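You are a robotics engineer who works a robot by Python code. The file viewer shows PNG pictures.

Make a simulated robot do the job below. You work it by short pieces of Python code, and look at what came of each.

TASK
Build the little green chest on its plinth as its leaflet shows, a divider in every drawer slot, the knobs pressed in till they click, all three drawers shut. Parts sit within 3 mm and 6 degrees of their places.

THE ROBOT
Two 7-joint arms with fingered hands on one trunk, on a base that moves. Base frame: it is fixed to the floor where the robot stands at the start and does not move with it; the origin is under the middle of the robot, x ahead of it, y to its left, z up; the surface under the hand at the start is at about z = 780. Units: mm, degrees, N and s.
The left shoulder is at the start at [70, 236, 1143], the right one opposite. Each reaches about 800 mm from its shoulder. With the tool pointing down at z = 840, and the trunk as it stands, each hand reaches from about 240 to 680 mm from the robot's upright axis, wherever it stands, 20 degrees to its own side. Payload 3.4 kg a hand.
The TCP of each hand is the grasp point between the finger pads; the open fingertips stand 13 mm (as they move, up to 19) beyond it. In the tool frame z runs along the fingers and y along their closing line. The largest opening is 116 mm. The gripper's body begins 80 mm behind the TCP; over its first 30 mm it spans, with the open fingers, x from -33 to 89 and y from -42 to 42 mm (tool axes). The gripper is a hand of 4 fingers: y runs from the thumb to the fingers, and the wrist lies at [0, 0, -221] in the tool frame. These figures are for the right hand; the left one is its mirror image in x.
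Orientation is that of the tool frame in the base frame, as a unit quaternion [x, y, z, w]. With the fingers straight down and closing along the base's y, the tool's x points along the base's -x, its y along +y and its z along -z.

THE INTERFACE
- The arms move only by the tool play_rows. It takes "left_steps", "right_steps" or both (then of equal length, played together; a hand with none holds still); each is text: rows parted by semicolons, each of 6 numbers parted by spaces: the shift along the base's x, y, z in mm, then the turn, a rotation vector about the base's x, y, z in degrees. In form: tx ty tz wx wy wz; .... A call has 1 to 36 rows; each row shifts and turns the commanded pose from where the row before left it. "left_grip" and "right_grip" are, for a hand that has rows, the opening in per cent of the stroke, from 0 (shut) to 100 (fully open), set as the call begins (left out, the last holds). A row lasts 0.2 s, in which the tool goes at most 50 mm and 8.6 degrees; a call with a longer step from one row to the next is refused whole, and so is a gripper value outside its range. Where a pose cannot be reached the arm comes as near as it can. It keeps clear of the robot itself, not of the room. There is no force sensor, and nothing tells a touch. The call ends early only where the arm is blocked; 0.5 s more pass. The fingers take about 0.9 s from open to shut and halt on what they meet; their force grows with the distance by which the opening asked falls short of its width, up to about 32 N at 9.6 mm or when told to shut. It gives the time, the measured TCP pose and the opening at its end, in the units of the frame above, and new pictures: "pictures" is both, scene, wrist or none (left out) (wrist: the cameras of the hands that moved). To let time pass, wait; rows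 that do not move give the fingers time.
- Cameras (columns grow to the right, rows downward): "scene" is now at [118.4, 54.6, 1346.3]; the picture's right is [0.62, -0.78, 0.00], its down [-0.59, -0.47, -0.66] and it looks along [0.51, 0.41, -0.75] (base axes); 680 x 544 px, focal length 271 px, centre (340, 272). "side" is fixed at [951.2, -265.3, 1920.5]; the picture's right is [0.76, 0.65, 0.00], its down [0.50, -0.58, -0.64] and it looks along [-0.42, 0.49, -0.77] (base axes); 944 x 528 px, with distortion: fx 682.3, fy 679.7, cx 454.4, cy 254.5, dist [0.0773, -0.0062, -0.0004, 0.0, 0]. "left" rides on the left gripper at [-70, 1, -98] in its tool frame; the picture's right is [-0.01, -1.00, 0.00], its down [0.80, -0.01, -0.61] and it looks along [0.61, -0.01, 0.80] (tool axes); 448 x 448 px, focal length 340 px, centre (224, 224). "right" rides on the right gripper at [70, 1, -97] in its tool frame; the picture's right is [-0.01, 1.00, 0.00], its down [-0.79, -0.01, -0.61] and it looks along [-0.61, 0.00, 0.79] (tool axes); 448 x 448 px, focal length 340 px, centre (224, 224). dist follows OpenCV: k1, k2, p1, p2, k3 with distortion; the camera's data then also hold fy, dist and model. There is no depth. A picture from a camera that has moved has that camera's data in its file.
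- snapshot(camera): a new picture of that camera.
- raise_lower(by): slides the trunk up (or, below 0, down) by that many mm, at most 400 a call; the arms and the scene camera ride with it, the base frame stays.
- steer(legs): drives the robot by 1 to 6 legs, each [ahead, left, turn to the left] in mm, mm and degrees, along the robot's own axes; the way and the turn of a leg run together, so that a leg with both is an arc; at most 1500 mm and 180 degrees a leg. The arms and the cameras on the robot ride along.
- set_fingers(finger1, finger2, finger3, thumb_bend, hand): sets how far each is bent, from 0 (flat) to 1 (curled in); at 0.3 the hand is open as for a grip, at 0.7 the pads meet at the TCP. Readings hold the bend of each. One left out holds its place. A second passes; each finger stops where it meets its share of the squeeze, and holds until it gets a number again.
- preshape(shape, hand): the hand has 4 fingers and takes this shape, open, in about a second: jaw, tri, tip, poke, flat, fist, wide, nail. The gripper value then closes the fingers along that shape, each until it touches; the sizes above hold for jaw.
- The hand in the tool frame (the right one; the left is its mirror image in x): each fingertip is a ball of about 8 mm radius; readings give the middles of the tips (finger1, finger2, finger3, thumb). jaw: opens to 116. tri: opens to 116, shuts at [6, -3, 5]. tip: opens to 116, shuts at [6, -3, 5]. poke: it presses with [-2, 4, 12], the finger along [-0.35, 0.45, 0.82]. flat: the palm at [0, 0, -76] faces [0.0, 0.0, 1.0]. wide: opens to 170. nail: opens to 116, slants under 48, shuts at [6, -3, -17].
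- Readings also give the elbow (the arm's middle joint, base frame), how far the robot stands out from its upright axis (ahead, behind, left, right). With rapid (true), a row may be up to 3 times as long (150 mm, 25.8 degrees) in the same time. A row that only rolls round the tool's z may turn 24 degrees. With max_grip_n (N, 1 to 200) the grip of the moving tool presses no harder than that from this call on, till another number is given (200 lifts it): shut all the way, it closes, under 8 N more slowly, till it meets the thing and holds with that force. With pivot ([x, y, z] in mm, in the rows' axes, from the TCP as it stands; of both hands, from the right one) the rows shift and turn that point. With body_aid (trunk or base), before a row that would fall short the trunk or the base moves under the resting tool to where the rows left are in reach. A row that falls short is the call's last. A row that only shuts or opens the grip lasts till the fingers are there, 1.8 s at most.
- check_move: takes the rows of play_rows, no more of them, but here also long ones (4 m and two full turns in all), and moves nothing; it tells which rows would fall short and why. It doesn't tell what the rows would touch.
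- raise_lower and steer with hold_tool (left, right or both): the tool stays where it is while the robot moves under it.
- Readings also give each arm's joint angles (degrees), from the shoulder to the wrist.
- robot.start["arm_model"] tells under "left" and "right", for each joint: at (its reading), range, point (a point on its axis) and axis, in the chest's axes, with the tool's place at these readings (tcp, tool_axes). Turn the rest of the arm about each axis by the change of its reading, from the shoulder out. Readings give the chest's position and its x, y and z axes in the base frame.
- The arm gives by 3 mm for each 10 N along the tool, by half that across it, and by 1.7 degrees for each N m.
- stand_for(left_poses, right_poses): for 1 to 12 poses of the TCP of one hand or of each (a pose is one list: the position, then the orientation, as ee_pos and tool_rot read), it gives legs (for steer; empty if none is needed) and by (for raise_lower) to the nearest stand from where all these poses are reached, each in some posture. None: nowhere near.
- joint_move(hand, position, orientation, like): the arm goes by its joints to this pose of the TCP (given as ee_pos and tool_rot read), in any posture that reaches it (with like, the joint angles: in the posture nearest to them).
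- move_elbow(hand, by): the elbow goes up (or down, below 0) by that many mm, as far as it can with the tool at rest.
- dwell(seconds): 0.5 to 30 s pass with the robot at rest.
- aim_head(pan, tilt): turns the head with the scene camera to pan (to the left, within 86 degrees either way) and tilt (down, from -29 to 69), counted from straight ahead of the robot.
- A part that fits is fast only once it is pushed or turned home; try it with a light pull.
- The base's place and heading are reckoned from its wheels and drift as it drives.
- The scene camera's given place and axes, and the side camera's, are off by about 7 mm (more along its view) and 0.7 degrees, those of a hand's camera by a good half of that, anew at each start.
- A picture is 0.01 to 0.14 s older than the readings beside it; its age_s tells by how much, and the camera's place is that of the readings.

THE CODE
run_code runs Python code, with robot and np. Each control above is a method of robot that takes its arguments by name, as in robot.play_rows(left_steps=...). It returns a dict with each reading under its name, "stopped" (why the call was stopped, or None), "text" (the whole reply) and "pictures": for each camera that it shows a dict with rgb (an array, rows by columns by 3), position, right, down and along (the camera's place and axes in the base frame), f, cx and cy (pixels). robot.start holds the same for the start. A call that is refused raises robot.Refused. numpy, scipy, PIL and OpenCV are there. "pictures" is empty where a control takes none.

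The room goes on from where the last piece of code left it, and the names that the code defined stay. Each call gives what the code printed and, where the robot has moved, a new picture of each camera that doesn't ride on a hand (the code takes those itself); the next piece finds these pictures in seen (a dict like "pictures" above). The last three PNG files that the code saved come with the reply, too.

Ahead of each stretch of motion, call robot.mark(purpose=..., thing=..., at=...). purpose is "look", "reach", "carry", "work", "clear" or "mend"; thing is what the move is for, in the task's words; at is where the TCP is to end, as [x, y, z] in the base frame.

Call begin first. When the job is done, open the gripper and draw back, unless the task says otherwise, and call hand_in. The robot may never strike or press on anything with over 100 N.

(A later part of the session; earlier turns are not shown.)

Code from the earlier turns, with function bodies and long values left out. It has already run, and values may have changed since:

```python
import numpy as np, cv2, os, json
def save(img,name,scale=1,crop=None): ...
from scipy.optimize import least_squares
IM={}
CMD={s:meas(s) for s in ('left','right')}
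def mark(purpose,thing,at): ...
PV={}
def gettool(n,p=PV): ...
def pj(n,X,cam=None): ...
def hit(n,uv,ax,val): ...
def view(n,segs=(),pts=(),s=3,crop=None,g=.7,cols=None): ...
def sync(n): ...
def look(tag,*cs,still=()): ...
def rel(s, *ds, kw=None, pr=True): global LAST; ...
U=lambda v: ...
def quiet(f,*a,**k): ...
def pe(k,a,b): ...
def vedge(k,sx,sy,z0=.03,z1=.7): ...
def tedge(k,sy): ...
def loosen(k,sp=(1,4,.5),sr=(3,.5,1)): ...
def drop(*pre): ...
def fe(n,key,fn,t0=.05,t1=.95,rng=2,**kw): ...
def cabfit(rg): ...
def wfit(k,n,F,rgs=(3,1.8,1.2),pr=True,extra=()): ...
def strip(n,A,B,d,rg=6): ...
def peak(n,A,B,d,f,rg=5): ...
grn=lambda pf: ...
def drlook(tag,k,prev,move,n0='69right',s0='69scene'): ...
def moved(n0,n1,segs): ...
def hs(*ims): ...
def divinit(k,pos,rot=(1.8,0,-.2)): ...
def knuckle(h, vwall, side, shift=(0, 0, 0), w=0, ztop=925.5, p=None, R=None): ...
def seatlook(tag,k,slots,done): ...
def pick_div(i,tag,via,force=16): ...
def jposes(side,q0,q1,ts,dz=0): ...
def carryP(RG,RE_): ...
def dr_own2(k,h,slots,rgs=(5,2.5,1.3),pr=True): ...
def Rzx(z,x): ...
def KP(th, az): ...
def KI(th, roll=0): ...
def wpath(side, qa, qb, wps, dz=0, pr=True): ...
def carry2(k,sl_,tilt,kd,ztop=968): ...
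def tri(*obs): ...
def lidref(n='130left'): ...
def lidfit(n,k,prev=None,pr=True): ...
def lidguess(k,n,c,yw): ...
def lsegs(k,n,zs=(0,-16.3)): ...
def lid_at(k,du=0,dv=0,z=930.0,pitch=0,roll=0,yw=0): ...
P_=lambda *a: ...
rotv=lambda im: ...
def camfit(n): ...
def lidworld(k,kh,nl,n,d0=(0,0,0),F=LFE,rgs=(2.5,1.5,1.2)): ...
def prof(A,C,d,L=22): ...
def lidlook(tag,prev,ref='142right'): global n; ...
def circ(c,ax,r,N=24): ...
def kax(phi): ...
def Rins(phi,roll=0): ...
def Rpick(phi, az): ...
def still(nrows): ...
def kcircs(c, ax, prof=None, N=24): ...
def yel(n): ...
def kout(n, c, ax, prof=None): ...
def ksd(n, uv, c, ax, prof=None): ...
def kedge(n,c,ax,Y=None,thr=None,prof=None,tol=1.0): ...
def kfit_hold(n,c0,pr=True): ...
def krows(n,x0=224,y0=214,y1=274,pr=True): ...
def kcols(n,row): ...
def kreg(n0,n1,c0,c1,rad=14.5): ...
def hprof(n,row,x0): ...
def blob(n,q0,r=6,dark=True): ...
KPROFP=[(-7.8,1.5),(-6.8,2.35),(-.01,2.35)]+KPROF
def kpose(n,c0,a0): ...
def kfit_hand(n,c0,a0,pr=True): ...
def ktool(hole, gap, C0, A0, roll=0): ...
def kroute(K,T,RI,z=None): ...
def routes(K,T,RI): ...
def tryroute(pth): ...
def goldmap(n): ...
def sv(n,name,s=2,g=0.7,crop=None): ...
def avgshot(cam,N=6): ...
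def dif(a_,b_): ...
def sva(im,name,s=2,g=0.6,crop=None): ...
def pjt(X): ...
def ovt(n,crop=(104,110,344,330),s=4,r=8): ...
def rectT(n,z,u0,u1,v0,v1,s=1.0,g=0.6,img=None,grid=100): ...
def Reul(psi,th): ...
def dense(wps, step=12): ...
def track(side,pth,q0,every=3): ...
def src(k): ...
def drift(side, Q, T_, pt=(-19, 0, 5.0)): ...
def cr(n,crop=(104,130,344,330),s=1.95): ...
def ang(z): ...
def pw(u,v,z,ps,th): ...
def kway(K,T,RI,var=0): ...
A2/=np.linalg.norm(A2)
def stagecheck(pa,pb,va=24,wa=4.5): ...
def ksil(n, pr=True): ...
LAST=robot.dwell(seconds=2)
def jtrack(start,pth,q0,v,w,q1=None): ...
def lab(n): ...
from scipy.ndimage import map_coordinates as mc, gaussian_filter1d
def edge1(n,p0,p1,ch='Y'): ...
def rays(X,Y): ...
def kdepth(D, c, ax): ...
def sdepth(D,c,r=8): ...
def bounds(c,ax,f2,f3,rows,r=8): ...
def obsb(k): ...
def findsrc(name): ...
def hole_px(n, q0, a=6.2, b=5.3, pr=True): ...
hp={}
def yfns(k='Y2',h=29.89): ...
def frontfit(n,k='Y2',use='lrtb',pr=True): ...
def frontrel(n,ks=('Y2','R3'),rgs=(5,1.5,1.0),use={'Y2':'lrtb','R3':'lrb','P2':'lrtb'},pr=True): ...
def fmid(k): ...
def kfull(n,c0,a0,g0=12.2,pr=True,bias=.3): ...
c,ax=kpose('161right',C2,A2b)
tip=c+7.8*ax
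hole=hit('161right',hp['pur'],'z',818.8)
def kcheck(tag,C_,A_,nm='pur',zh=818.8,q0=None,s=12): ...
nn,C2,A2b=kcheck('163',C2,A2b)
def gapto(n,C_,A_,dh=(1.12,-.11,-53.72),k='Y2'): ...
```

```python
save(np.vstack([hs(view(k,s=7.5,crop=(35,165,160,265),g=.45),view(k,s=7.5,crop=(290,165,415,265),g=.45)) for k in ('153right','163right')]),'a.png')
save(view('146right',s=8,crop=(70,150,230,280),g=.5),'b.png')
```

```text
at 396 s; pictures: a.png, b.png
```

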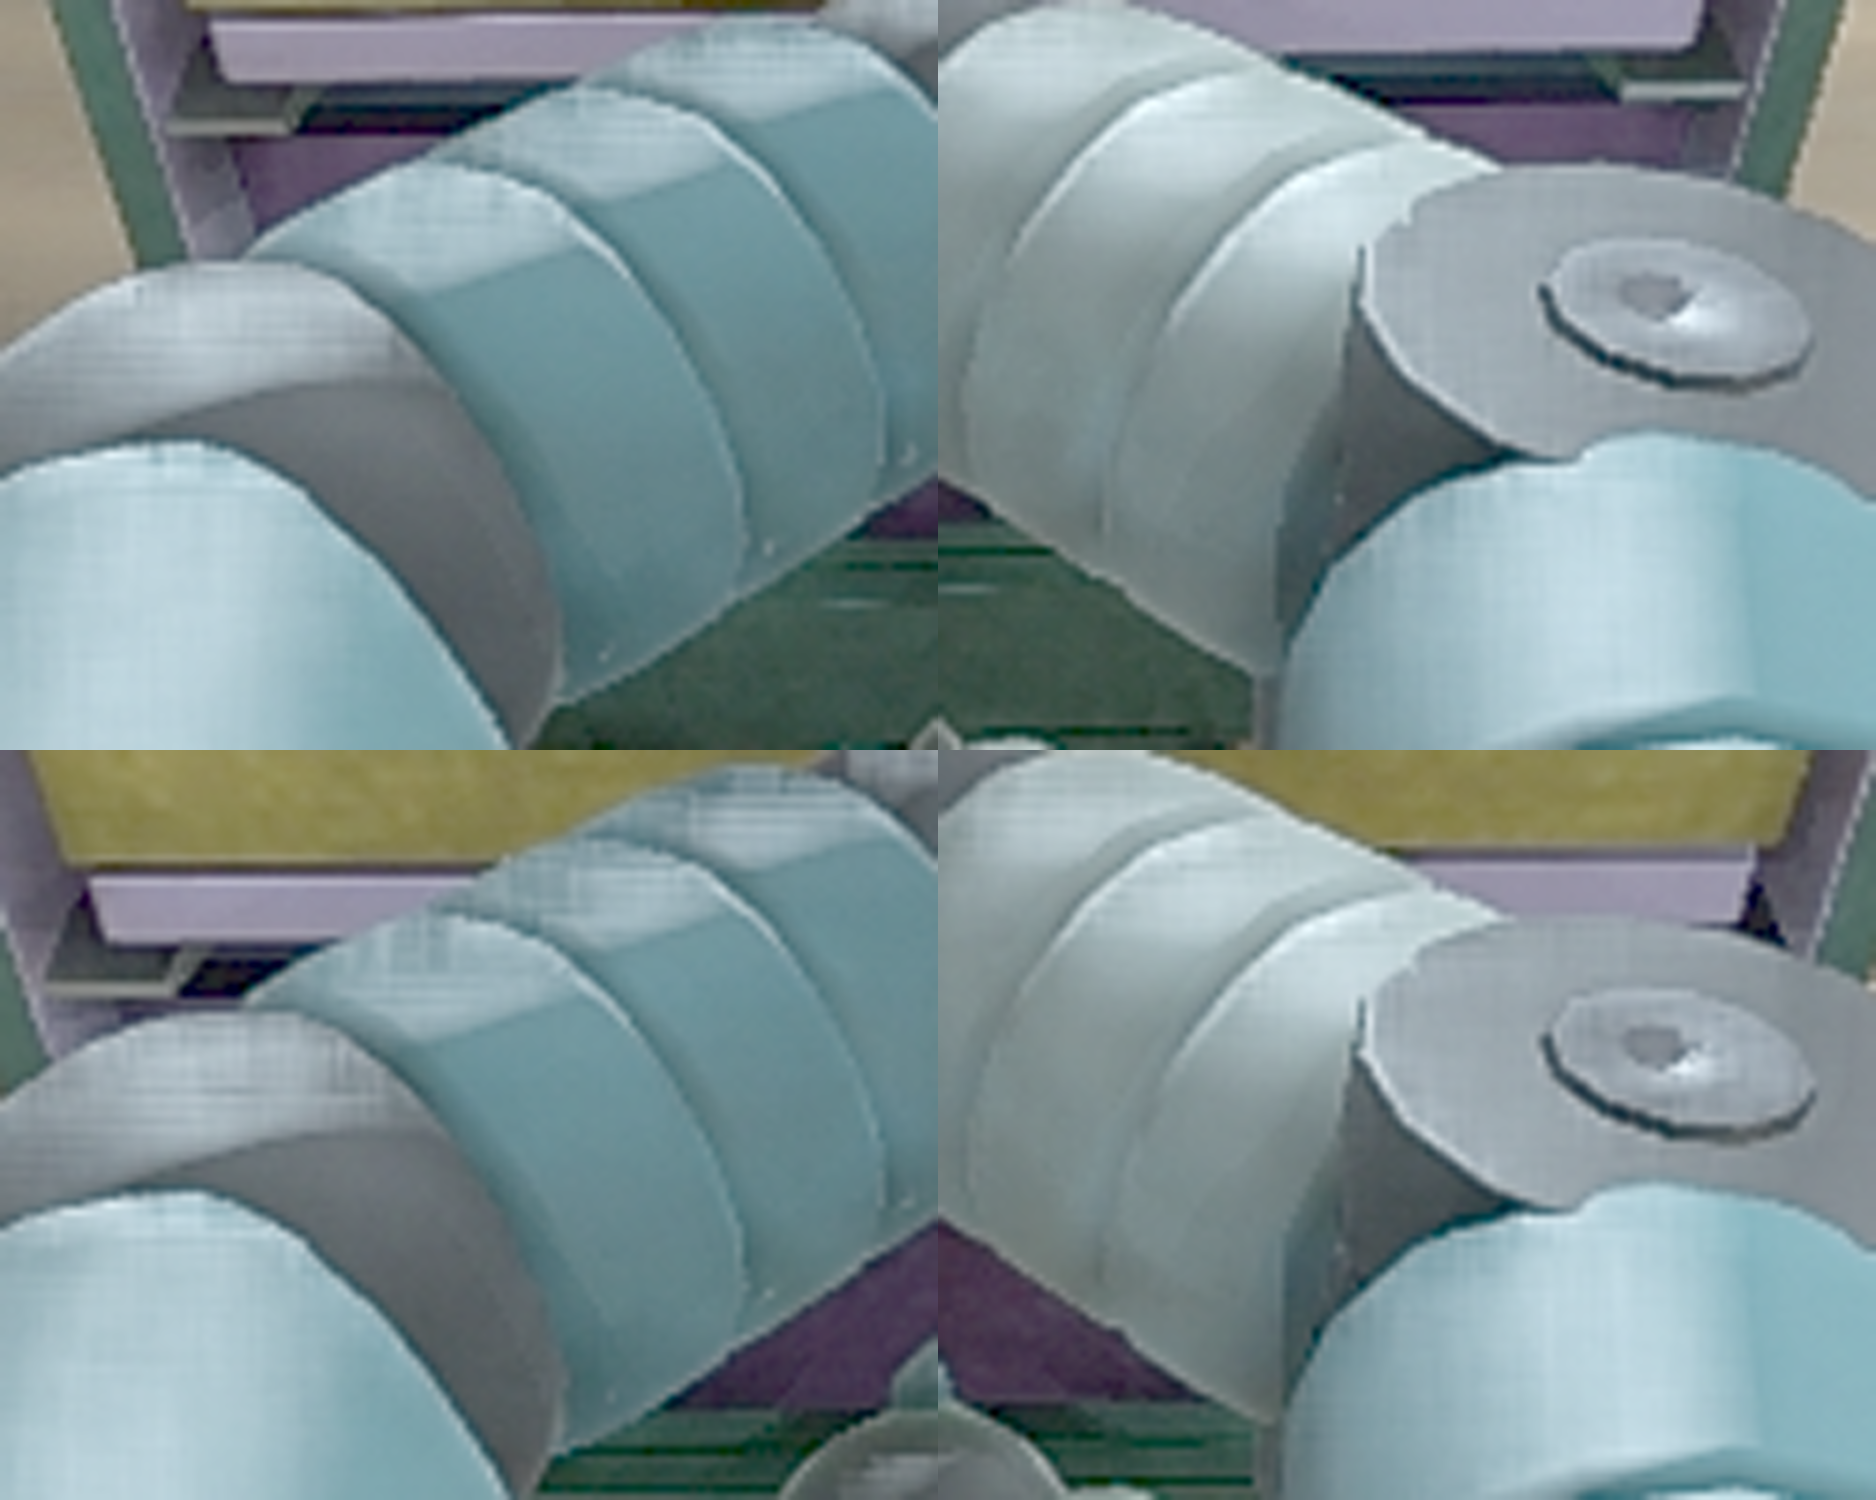

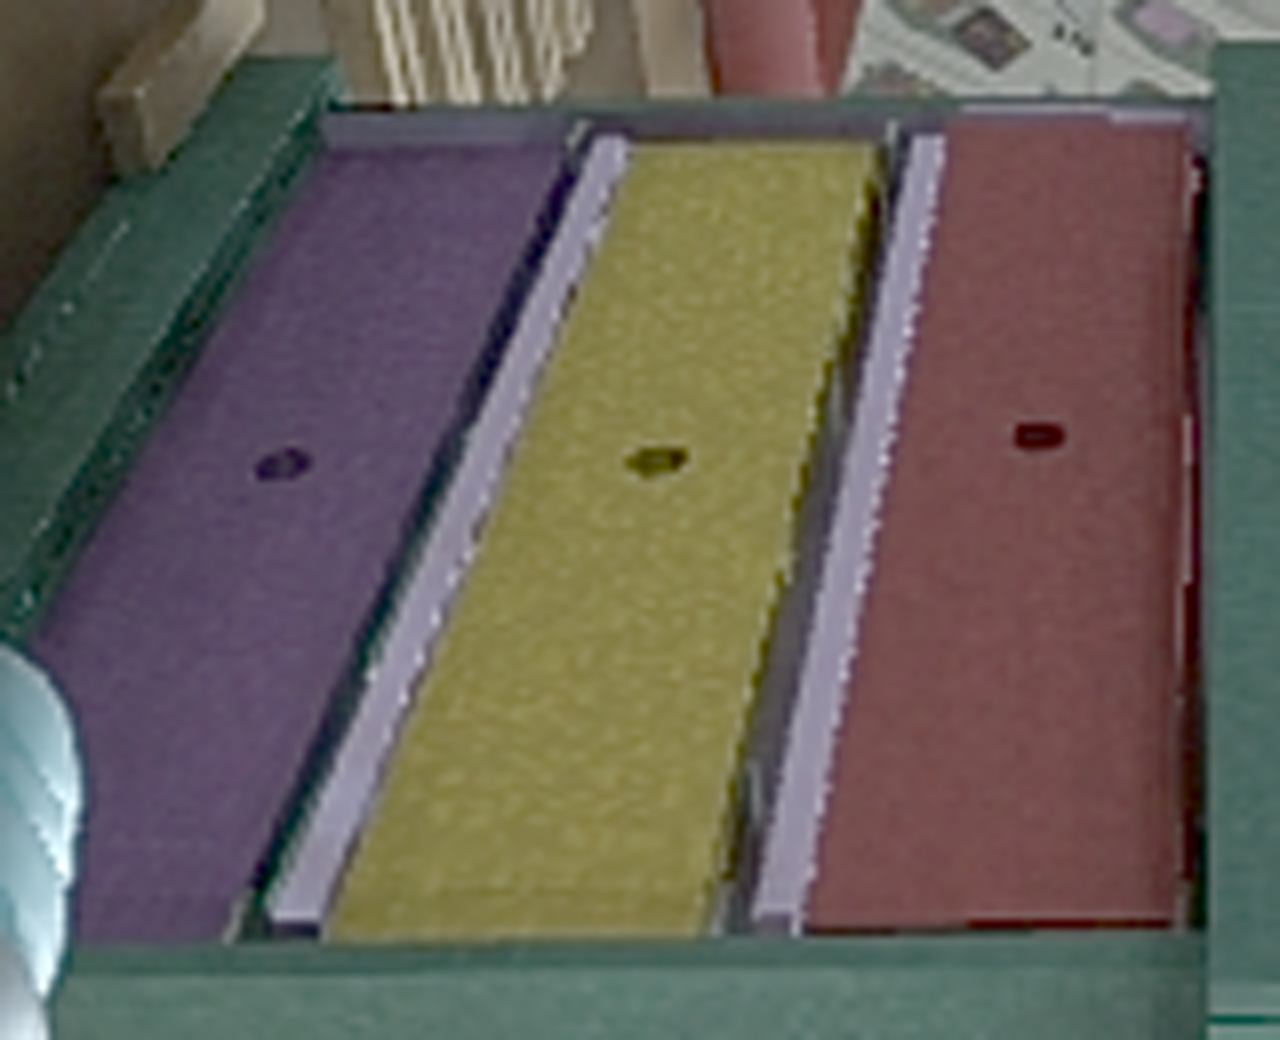

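```python
keepY={s_:PV['Y2.'+s_] for s_ in 'uvzy'}
nn='153right'
for i in range(6): PV[f'i_{nn}_{i}']=0.
frontrel(nn,ks=('Y2',),rgs=(5,2,1.2,1));y153=fmid('Y2')
qh,_=hole_px(nn,(228,209),6.2,5.4);qy,_=hole_px(nn,(227,128),7.2,7);print('yel hole',(hit(nn,qy,'u',y153[0])-y153).round(2))
for r_ in (185,188,191):
    e0=edge1(nn,(62,r_),(74,r_),'L');e1=edge1(nn,(385,r_-4),(396,r_-4),'L')
    print(e0.round(2),e1.round(2),[(u,round(hit(nn,e0,'u',u)[1]-hit(nn,e1,'u',u)[1],2)) for u in y153[0]+np.array([-1,0,1,2]).round(1)])
for du in (-1,0,1,2): print(du,(hit(nn,qh,'u',y153[0]+du)-y153).round(2),'bottom',(hit(nn,edge1(nn,(155,233),(155,239),'RB'),'u',y153[0]+du)-y153).round(2),'top',(hit(nn,edge1(nn,(82,180),(82,186),'L'),'u',y153[0]+du)-y153).round(2))
for s_ in 'uvzy': PV['Y2.'+s_]=keepY[s_]
for k in ('161right','162right','163right'):
    print(k,'purple bottom row',edge1(k,(140,232),(140,257),'RB')[1].round(2),edge1(k,(305,232),(305,257),'RB')[1].round(2))
```

```text
153right Y2 front top mid [509.79 144.17 872.84] yaw 0.13 [('Y2fl', 0.22), ('Y2fr', 0.3), ('Y2ft', 1.62), ('Y2fb', 3.03)]
153right hole px [227.54 209.04] axes 6.15 5.61
153right hole px [226.74 128.26] axes 6.78 7.19
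yel hole [  0.     0.44 -14.66]
[ 65.4 185. ] [388.5 181. ] [(np.float64(508.7862551018581), np.float64(143.14)), (np.float64(509.7862551018581), np.float64(144.19)), (np.float64(510.7862551018581), np.float64(145.25)), (np.float64(511.7862551018581), np.float64(146.3))]
[ 66.35 188.  ] [395.25 184.  ] [(np.float64(508.7862551018581), np.float64(146.53)), (np.float64(509.7862551018581), np.float64(147.61)), (np.float64(510.7862551018581), np.float64(148.69)), (np.float64(511.7862551018581), np.float64(149.77))]
[ 67.5 191. ] [394.7 187. ] [(np.float64(508.7862551018581), np.float64(146.57)), (np.float64(509.7862551018581), np.float64(147.65)), (np.float64(510.7862551018581), np.float64(148.72)), (np.float64(511.7862551018581), np.float64(149.8))]
-1 [ -1.     0.41 -52.28] bottom [ -1.    35.83 -66.32] top [ -1.    64.33 -37.34]
0 [  0.     0.39 -52.88] bottom [  0.    36.08 -67.02] top [  0.    64.79 -37.83]
1 [  1.     0.37 -53.48] bottom [  1.    36.32 -67.72] top [  1.    65.24 -38.32]
2 [  2.     0.35 -54.08] bottom [  2.    36.56 -68.42] top [  2.    65.69 -38.81]
161right purple bottom row 241.65 237.15
162right purple bottom row 241.8 246.25
163right purple bottom row 241.8 237.25
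at 396 s; pictures: none, as the robot has not moved
```

```python
DHP=(0.5,-.11,-53.2)
rel('right',(-2,0,0),(0,0,1.1))
nn,C2,A2b=kcheck('164',C2,A2b)
frontrel(nn,ks=('Y2',),rgs=(2.5,1.2,1));d=gapto(nn,C2,A2b,DHP)
def kshow(nn,C_,A_,dh,k='Y2',prev=None):
    ims=[view(nn,s=10,crop=(195,200,255,282),g=.55),view(nn,circ(fmid(k)+dh,[1,0,0],2.8)+kcircs(*kpose(nn,C_,A_),prof=KPROFP),s=10,crop=(195,200,255,282),g=.55)]
    if prev: ims=[view(prev,s=10,crop=(195,200,255,282),g=.55)]+ims
    save(hs(*ims),'b.png')
kshow(nn,C2,A2b,DHP,prev='163right')
```

```text
right [484.8 145.3 839.7] err [ 0.4  1.8 -2.1] rot [-0.1  0.   0.1] w 3.0 q [ -4  21 -89 102  83  98   8] 
164right shoulder [-22.84  -0.33  14.15] axis [-0.12  0.01  0.99] g 12.24 tip in tool [-23.81  -0.23  21.88] rms 0.59
tip [508.63 144.91 818.21] axis [ 1.   -0.02 -0.05] tool [484.99 144.9  840.28]
164right Y2 front top mid [510.86 144.27 872.4 ] yaw -0.39 [('Y2fl', 0.39), ('Y2fr', 0.45), ('Y2ft', 1.92), ('Y2fb', 3.9)]
hole - tip [ 2.73 -0.75  0.8 ]
at 398 s; pictures: scene, side, b.png
```

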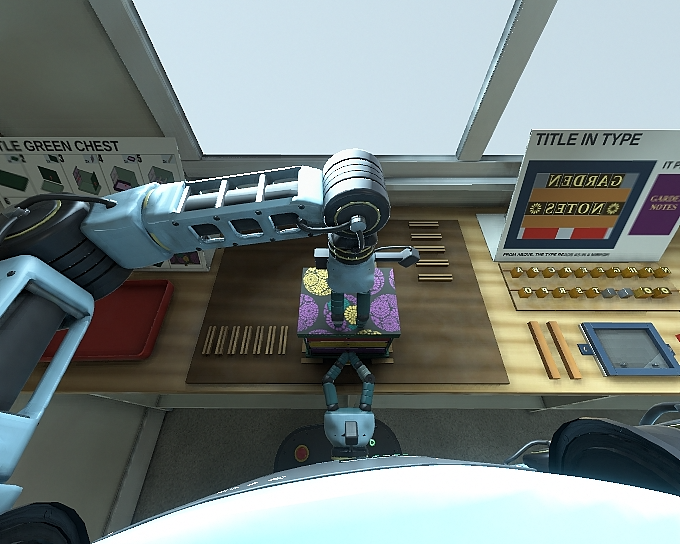

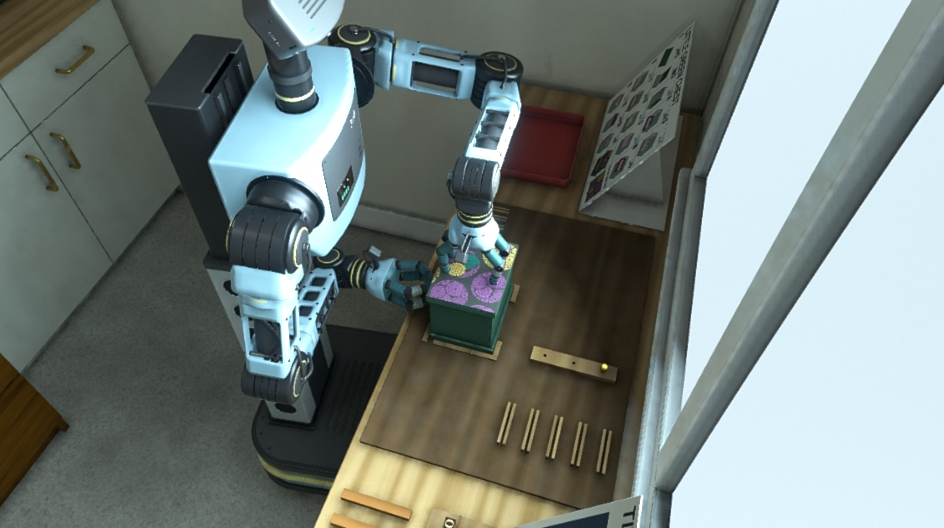

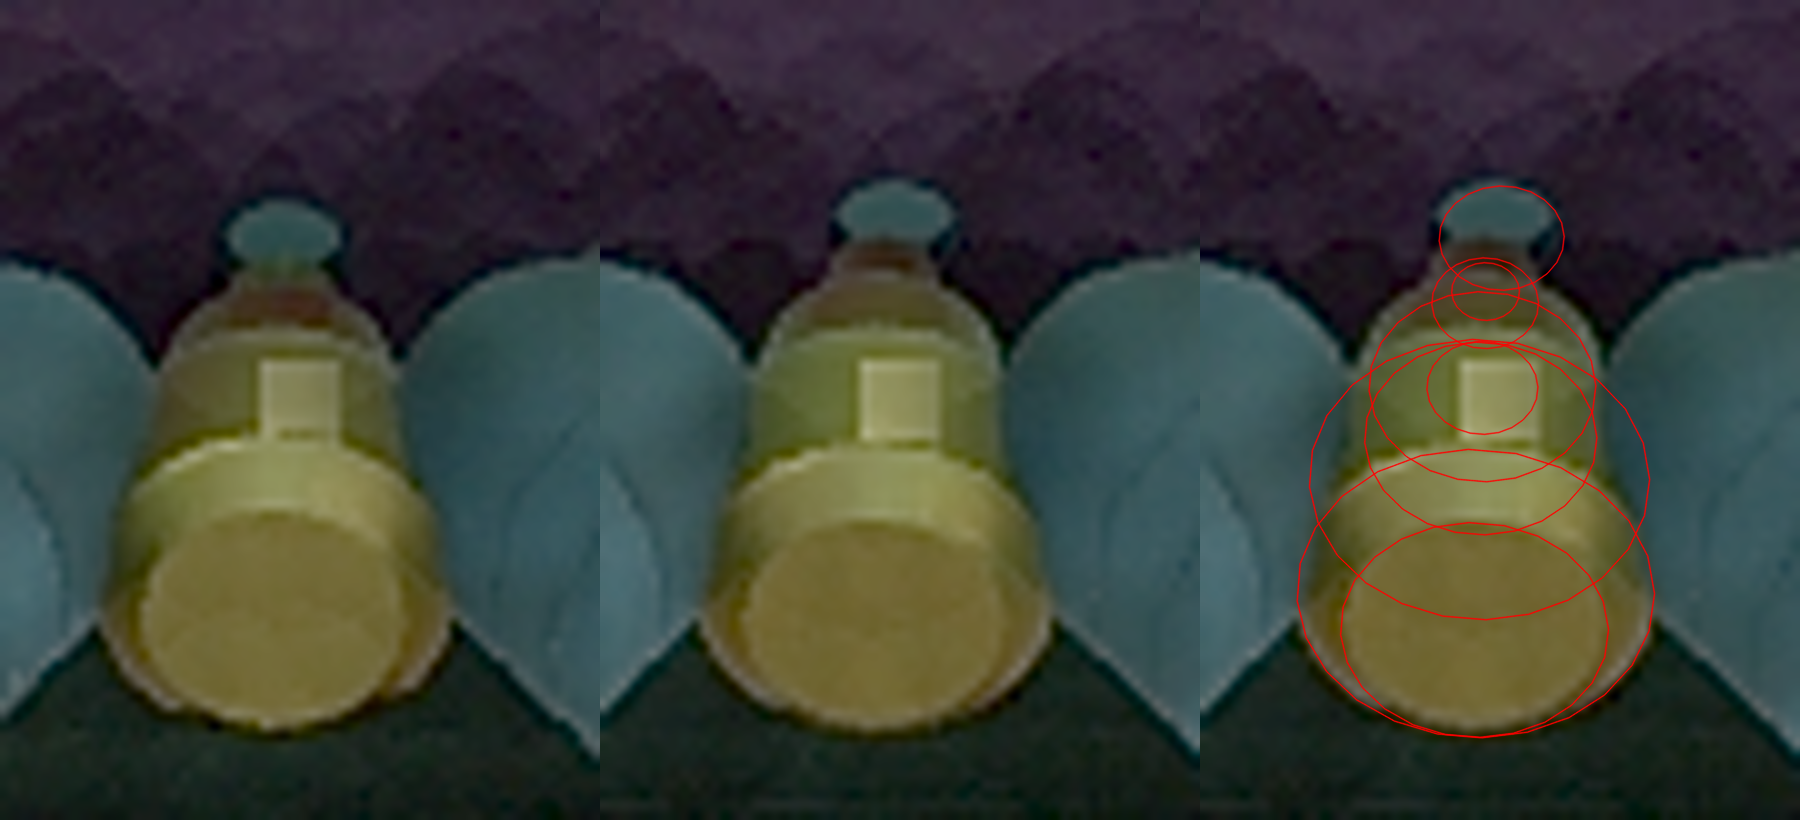

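```python
def pinrows(n,col=223.3,pr=True):
    im=IM[n]['rgb'].astype(np.float32);ys=np.arange(205,240,.1)
    f=lambda A:np.mean([mc(A,[ys,np.full(len(ys),col+d)],order=3) for d in(-1,0,1)],0)
    L=gaussian_filter1d(f(np.log(im.sum(2)+20)),5,order=1);RB=gaussian_filter1d(f((im[...,0]-im[...,2])/(im.sum(2)+30)),6,order=1);G=gaussian_filter1d(f((im[...,1]-im[...,0])/(im.sum(2)+30)),6,order=1)
    pk_=lambda g,t:[(round(float(ys[i]),1),round(float(g[i]*100),1)) for i in range(1,len(g)-1) if abs(g[i])>t and abs(g[i])>=abs(g[i-1]) and abs(g[i])>abs(g[i+1])]
    print(n,'R-B',pk_(RB,.003),'| G-R',pk_(G,.004))
rel('right',(.2,-.2,.5),(.2,-.1,.4))
nn,C2,A2b=kcheck('165',C2,A2b)
frontrel(nn,ks=('Y2',),rgs=(2.5,1.2,1));d=gapto(nn,C2,A2b,DHP);print('dist',(fmid('Y2')-gettool(nn)[0]).round(2))
for k in ('161right','162right','163right','164right','165right'): pinrows(k)
kshow(nn,C2,A2b,DHP,prev='164right')
```

```text
right [484.4 143.5 841.1] err [-0.4  0.3 -1.6] rot [-0.1  0.   0.1] w 3.0 q [ -4  21 -89 102  83  98   8] 
165right shoulder [-22.59  -0.44  14.03] axis [-0.12  0.    0.99] g 12.12 tip in tool [-23.53  -0.42  21.77] rms 0.47
tip [508.67 144.54 819.75] axis [ 1.   -0.01 -0.04] tool [485.16 144.36 841.54]
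165right Y2 front top mid [510.15 144.17 872.37] yaw -0.32 [('Y2fl', 0.3), ('Y2fr', 0.08), ('Y2ft', 0.02)]
hole - tip [ 1.98 -0.48 -0.78]
dist [25.   -0.19 30.83]
161right R-B [(223.2, 0.7), (226.3, -0.7), (228.1, 0.6), (233.8, 0.5), (235.6, -0.8)] | G-R [(209.1, 0.7), (215.7, -0.5)]
162right R-B [(213.6, -0.4), (222.7, 1.0), (227.6, 0.6), (231.6, -0.8), (233.7, 0.3)] | G-R [(214.4, 0.8), (223.1, -0.4), (227.1, -0.7), (231.5, 0.8)]
163right R-B [(218.3, -0.5), (225.4, 1.0), (228.6, 0.7), (231.9, -0.7), (234.0, 0.8), (235.6, -0.8)] | G-R [(219.1, 0.7), (228.2, -1.0), (231.7, 0.8)]
164right R-B [(216.3, -0.5), (223.6, 1.4), (226.4, -0.6), (228.1, 0.6), (231.9, -0.5), (233.9, 0.7), (235.6, -0.6)] | G-R [(217.1, 0.7), (223.8, -1.0), (226.5, 0.6)]
165right R-B [(220.4, -0.6), (224.2, 1.2), (226.5, -0.4), (228.3, 0.5), (232.1, -0.5), (233.9, 0.7), (235.5, -0.7)] | G-R [(220.5, 0.8), (224.3, -0.9), (226.7, 0.5)]
at 401 s; pictures: scene, side, b.png
```

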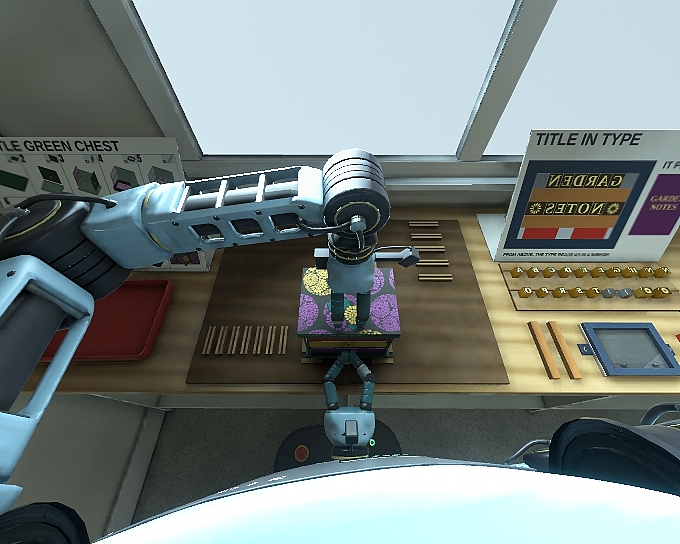

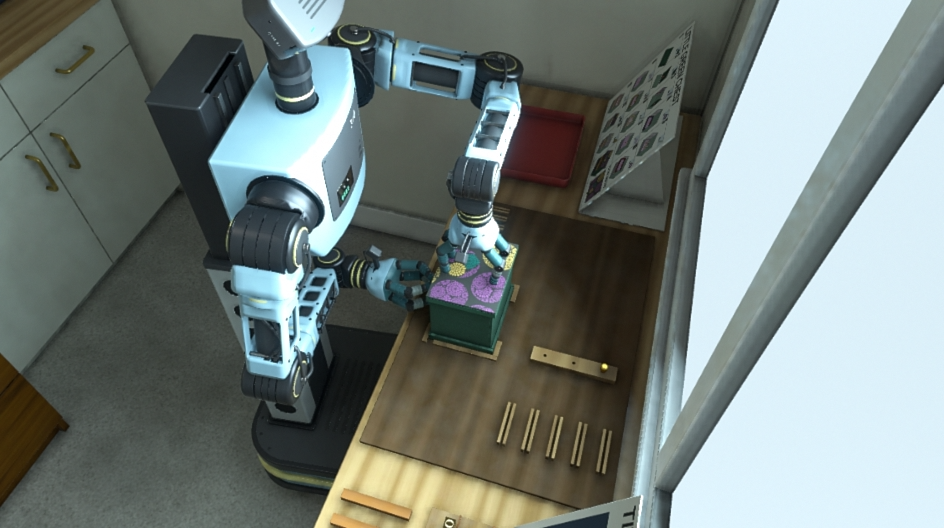

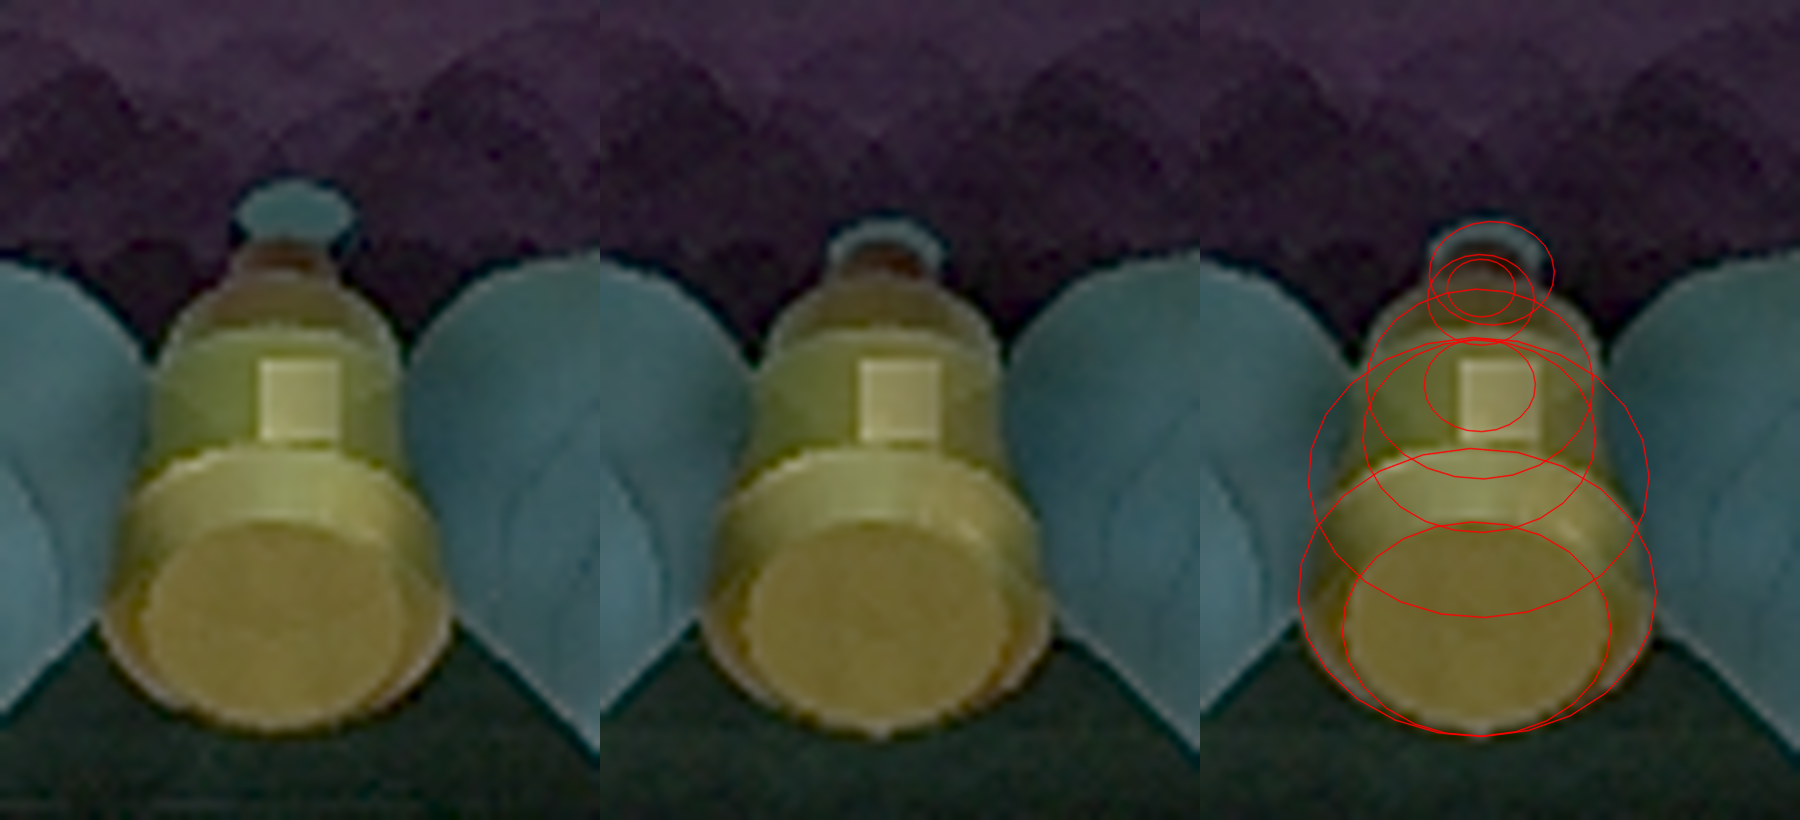

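```python
rel('right',(1.2,-.1,-.1),(1.3,-.1,-.1))
nn,C2,A2b=kcheck('166',C2,A2b)
frontrel(nn,ks=('Y2',),rgs=(3,1.2,1));d=gapto(nn,C2,A2b,DHP);print('dist',(fmid('Y2')-gettool(nn)[0]).round(2))
pinrows(nn)
kshow(nn,C2,A2b,DHP,prev='165right')
```

```text
right [488.2 144.3 841.8] err [ 1.   1.2 -0.7] rot [-0.1 -0.  -0.1] w 3.0 q [ -4  22 -89 103  83  98   8] 
166right shoulder [-22.75  -0.85  13.86] axis [-0.1  -0.03  0.99] g 12.35 tip in tool [-23.51  -1.09  21.61] rms 0.45
tip [510.72 144.27 819.71] axis [ 1.    0.02 -0.02] tool [487.37 143.36 841.51]
166right Y2 front top mid [510.92 144.2  872.78] yaw -0.26 [('Y2fl', 0.17), ('Y2fr', 0.01), ('Y2ft', 0.02)]
hole - tip [ 0.7  -0.18 -0.33]
dist [23.54  0.84 31.27]
166right R-B [(221.3, -0.7), (223.0, 0.4), (225.6, 1.1), (228.9, 0.6), (232.5, -1.0), (234.1, 0.6), (235.6, -0.5)] | G-R [(221.7, 0.6), (225.9, -0.8), (232.3, 0.7)]
at 403 s; pictures: scene, side, b.png
```

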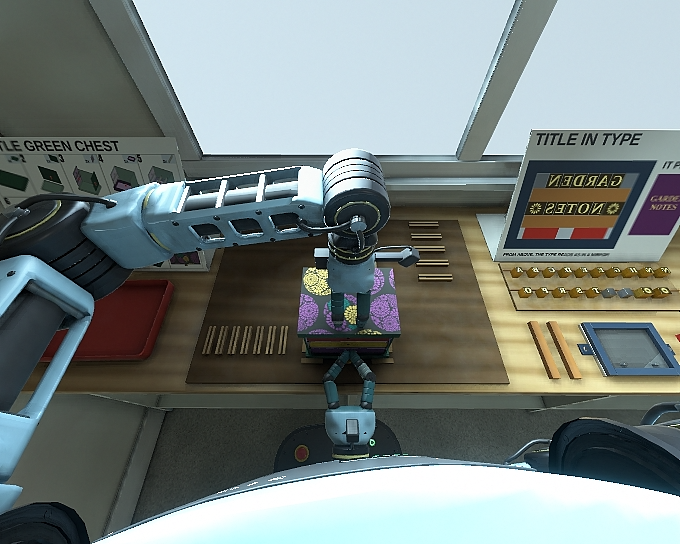

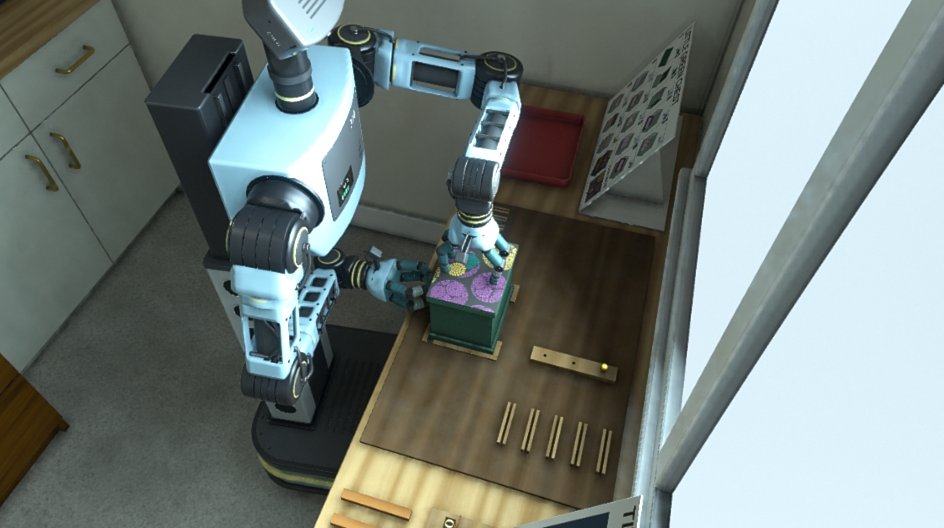

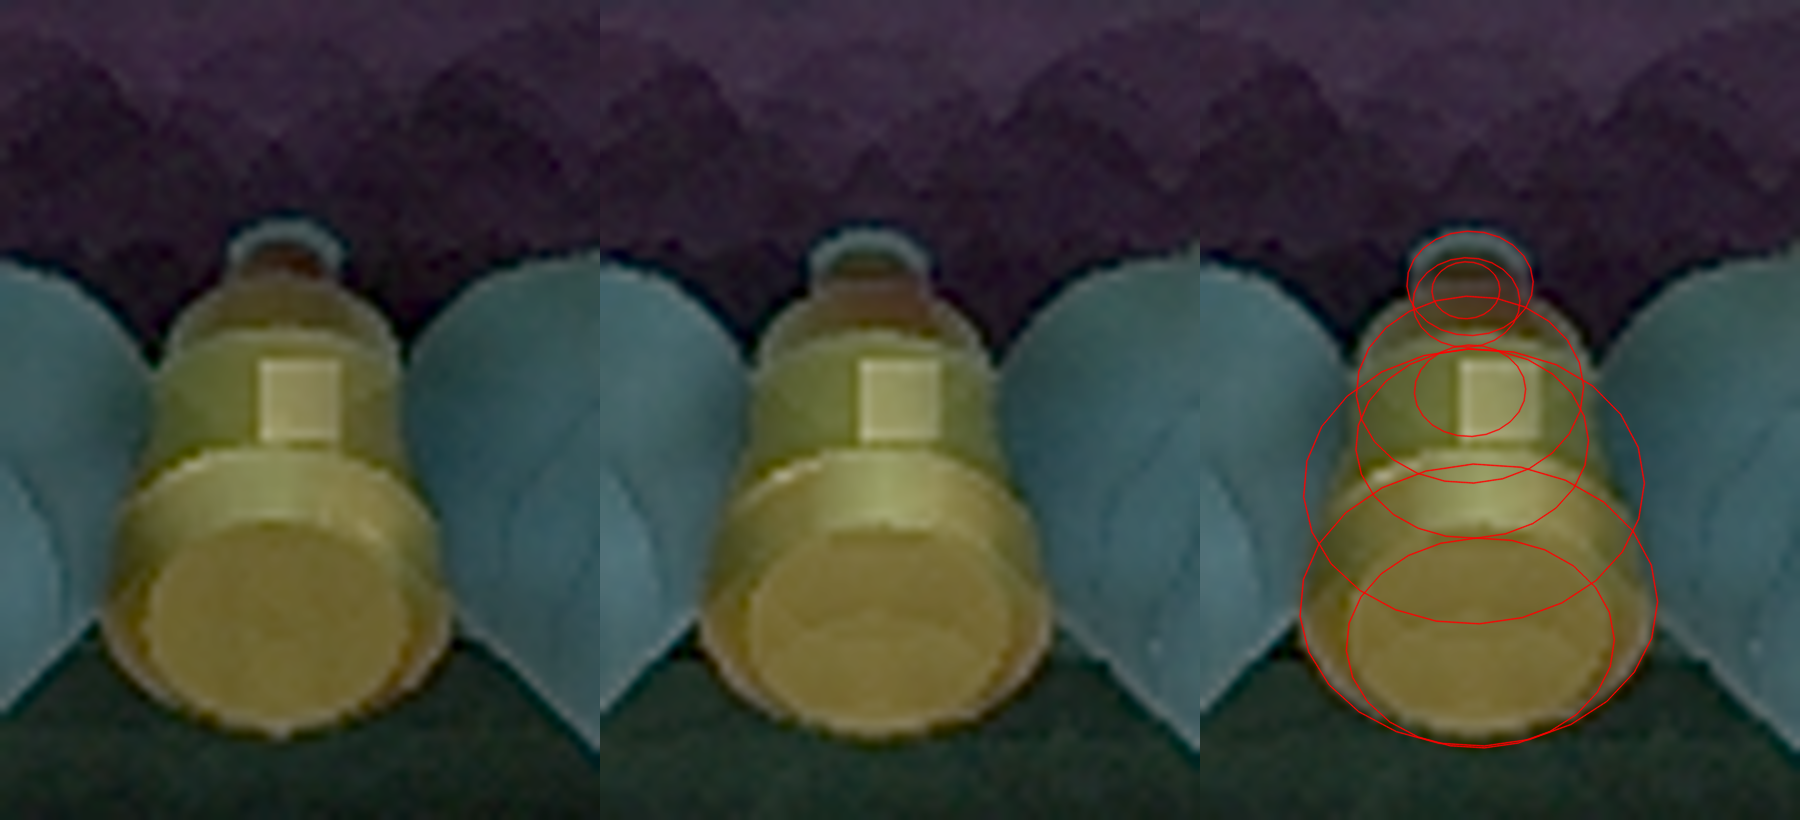

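```python
rel('right',(1,.25,0),(1,.25,0))
nn,C2,A2b=kcheck('167',C2,A2b)
frontrel(nn,ks=('Y2',),rgs=(3,1.2,1));d=gapto(nn,C2,A2b,DHP);print('dist',(fmid('Y2')-gettool(nn)[0]).round(2));print(LAST['right_fingertips'])
pinrows(nn,222)
kshow(nn,C2,A2b,DHP,prev='166right')
save(view(nn,s=4.2,g=.55,crop=(0,0,448,300)),'a.png')
```

```text
right [487.3 144.8 842.3] err [-2.   1.3 -0.2] rot [-0.1  0.2  0.1] w 3.0 q [ -4  22 -89 103  83  97   8] 
167right shoulder [-22.56  -0.38  13.65] axis [-0.08  0.01  1.  ] g 12.2 tip in tool [-23.2   -0.33  21.42] rms 0.4
tip [510.84 144.61 820.54] axis [ 1.   -0.01 -0.01] tool [487.72 144.54 842.05]
167right Y2 front top mid [509.97 144.58 873.5 ] yaw -0.3 [('Y2fl', 0.02), ('Y2fr', 0.26), ('Y2ft', 0.01)]
hole - tip [-0.37 -0.14 -0.44]
dist [22.25  0.04 31.45]
[[18.8, 5.7, 4.3], [-18.8, 10.7, 3.9], [-18.9, -13.5, 3.8], [19.2, -6.2, 3.9]]
167right R-B [(224.5, 0.7), (228.9, 0.6), (231.0, 0.4), (232.8, -0.8), (234.3, 0.4), (235.6, -0.6)] | G-R [(222.9, 0.5), (227.9, -0.6), (232.7, 0.7)]
at 405 s; pictures: scene, side, b.png, a.png
```

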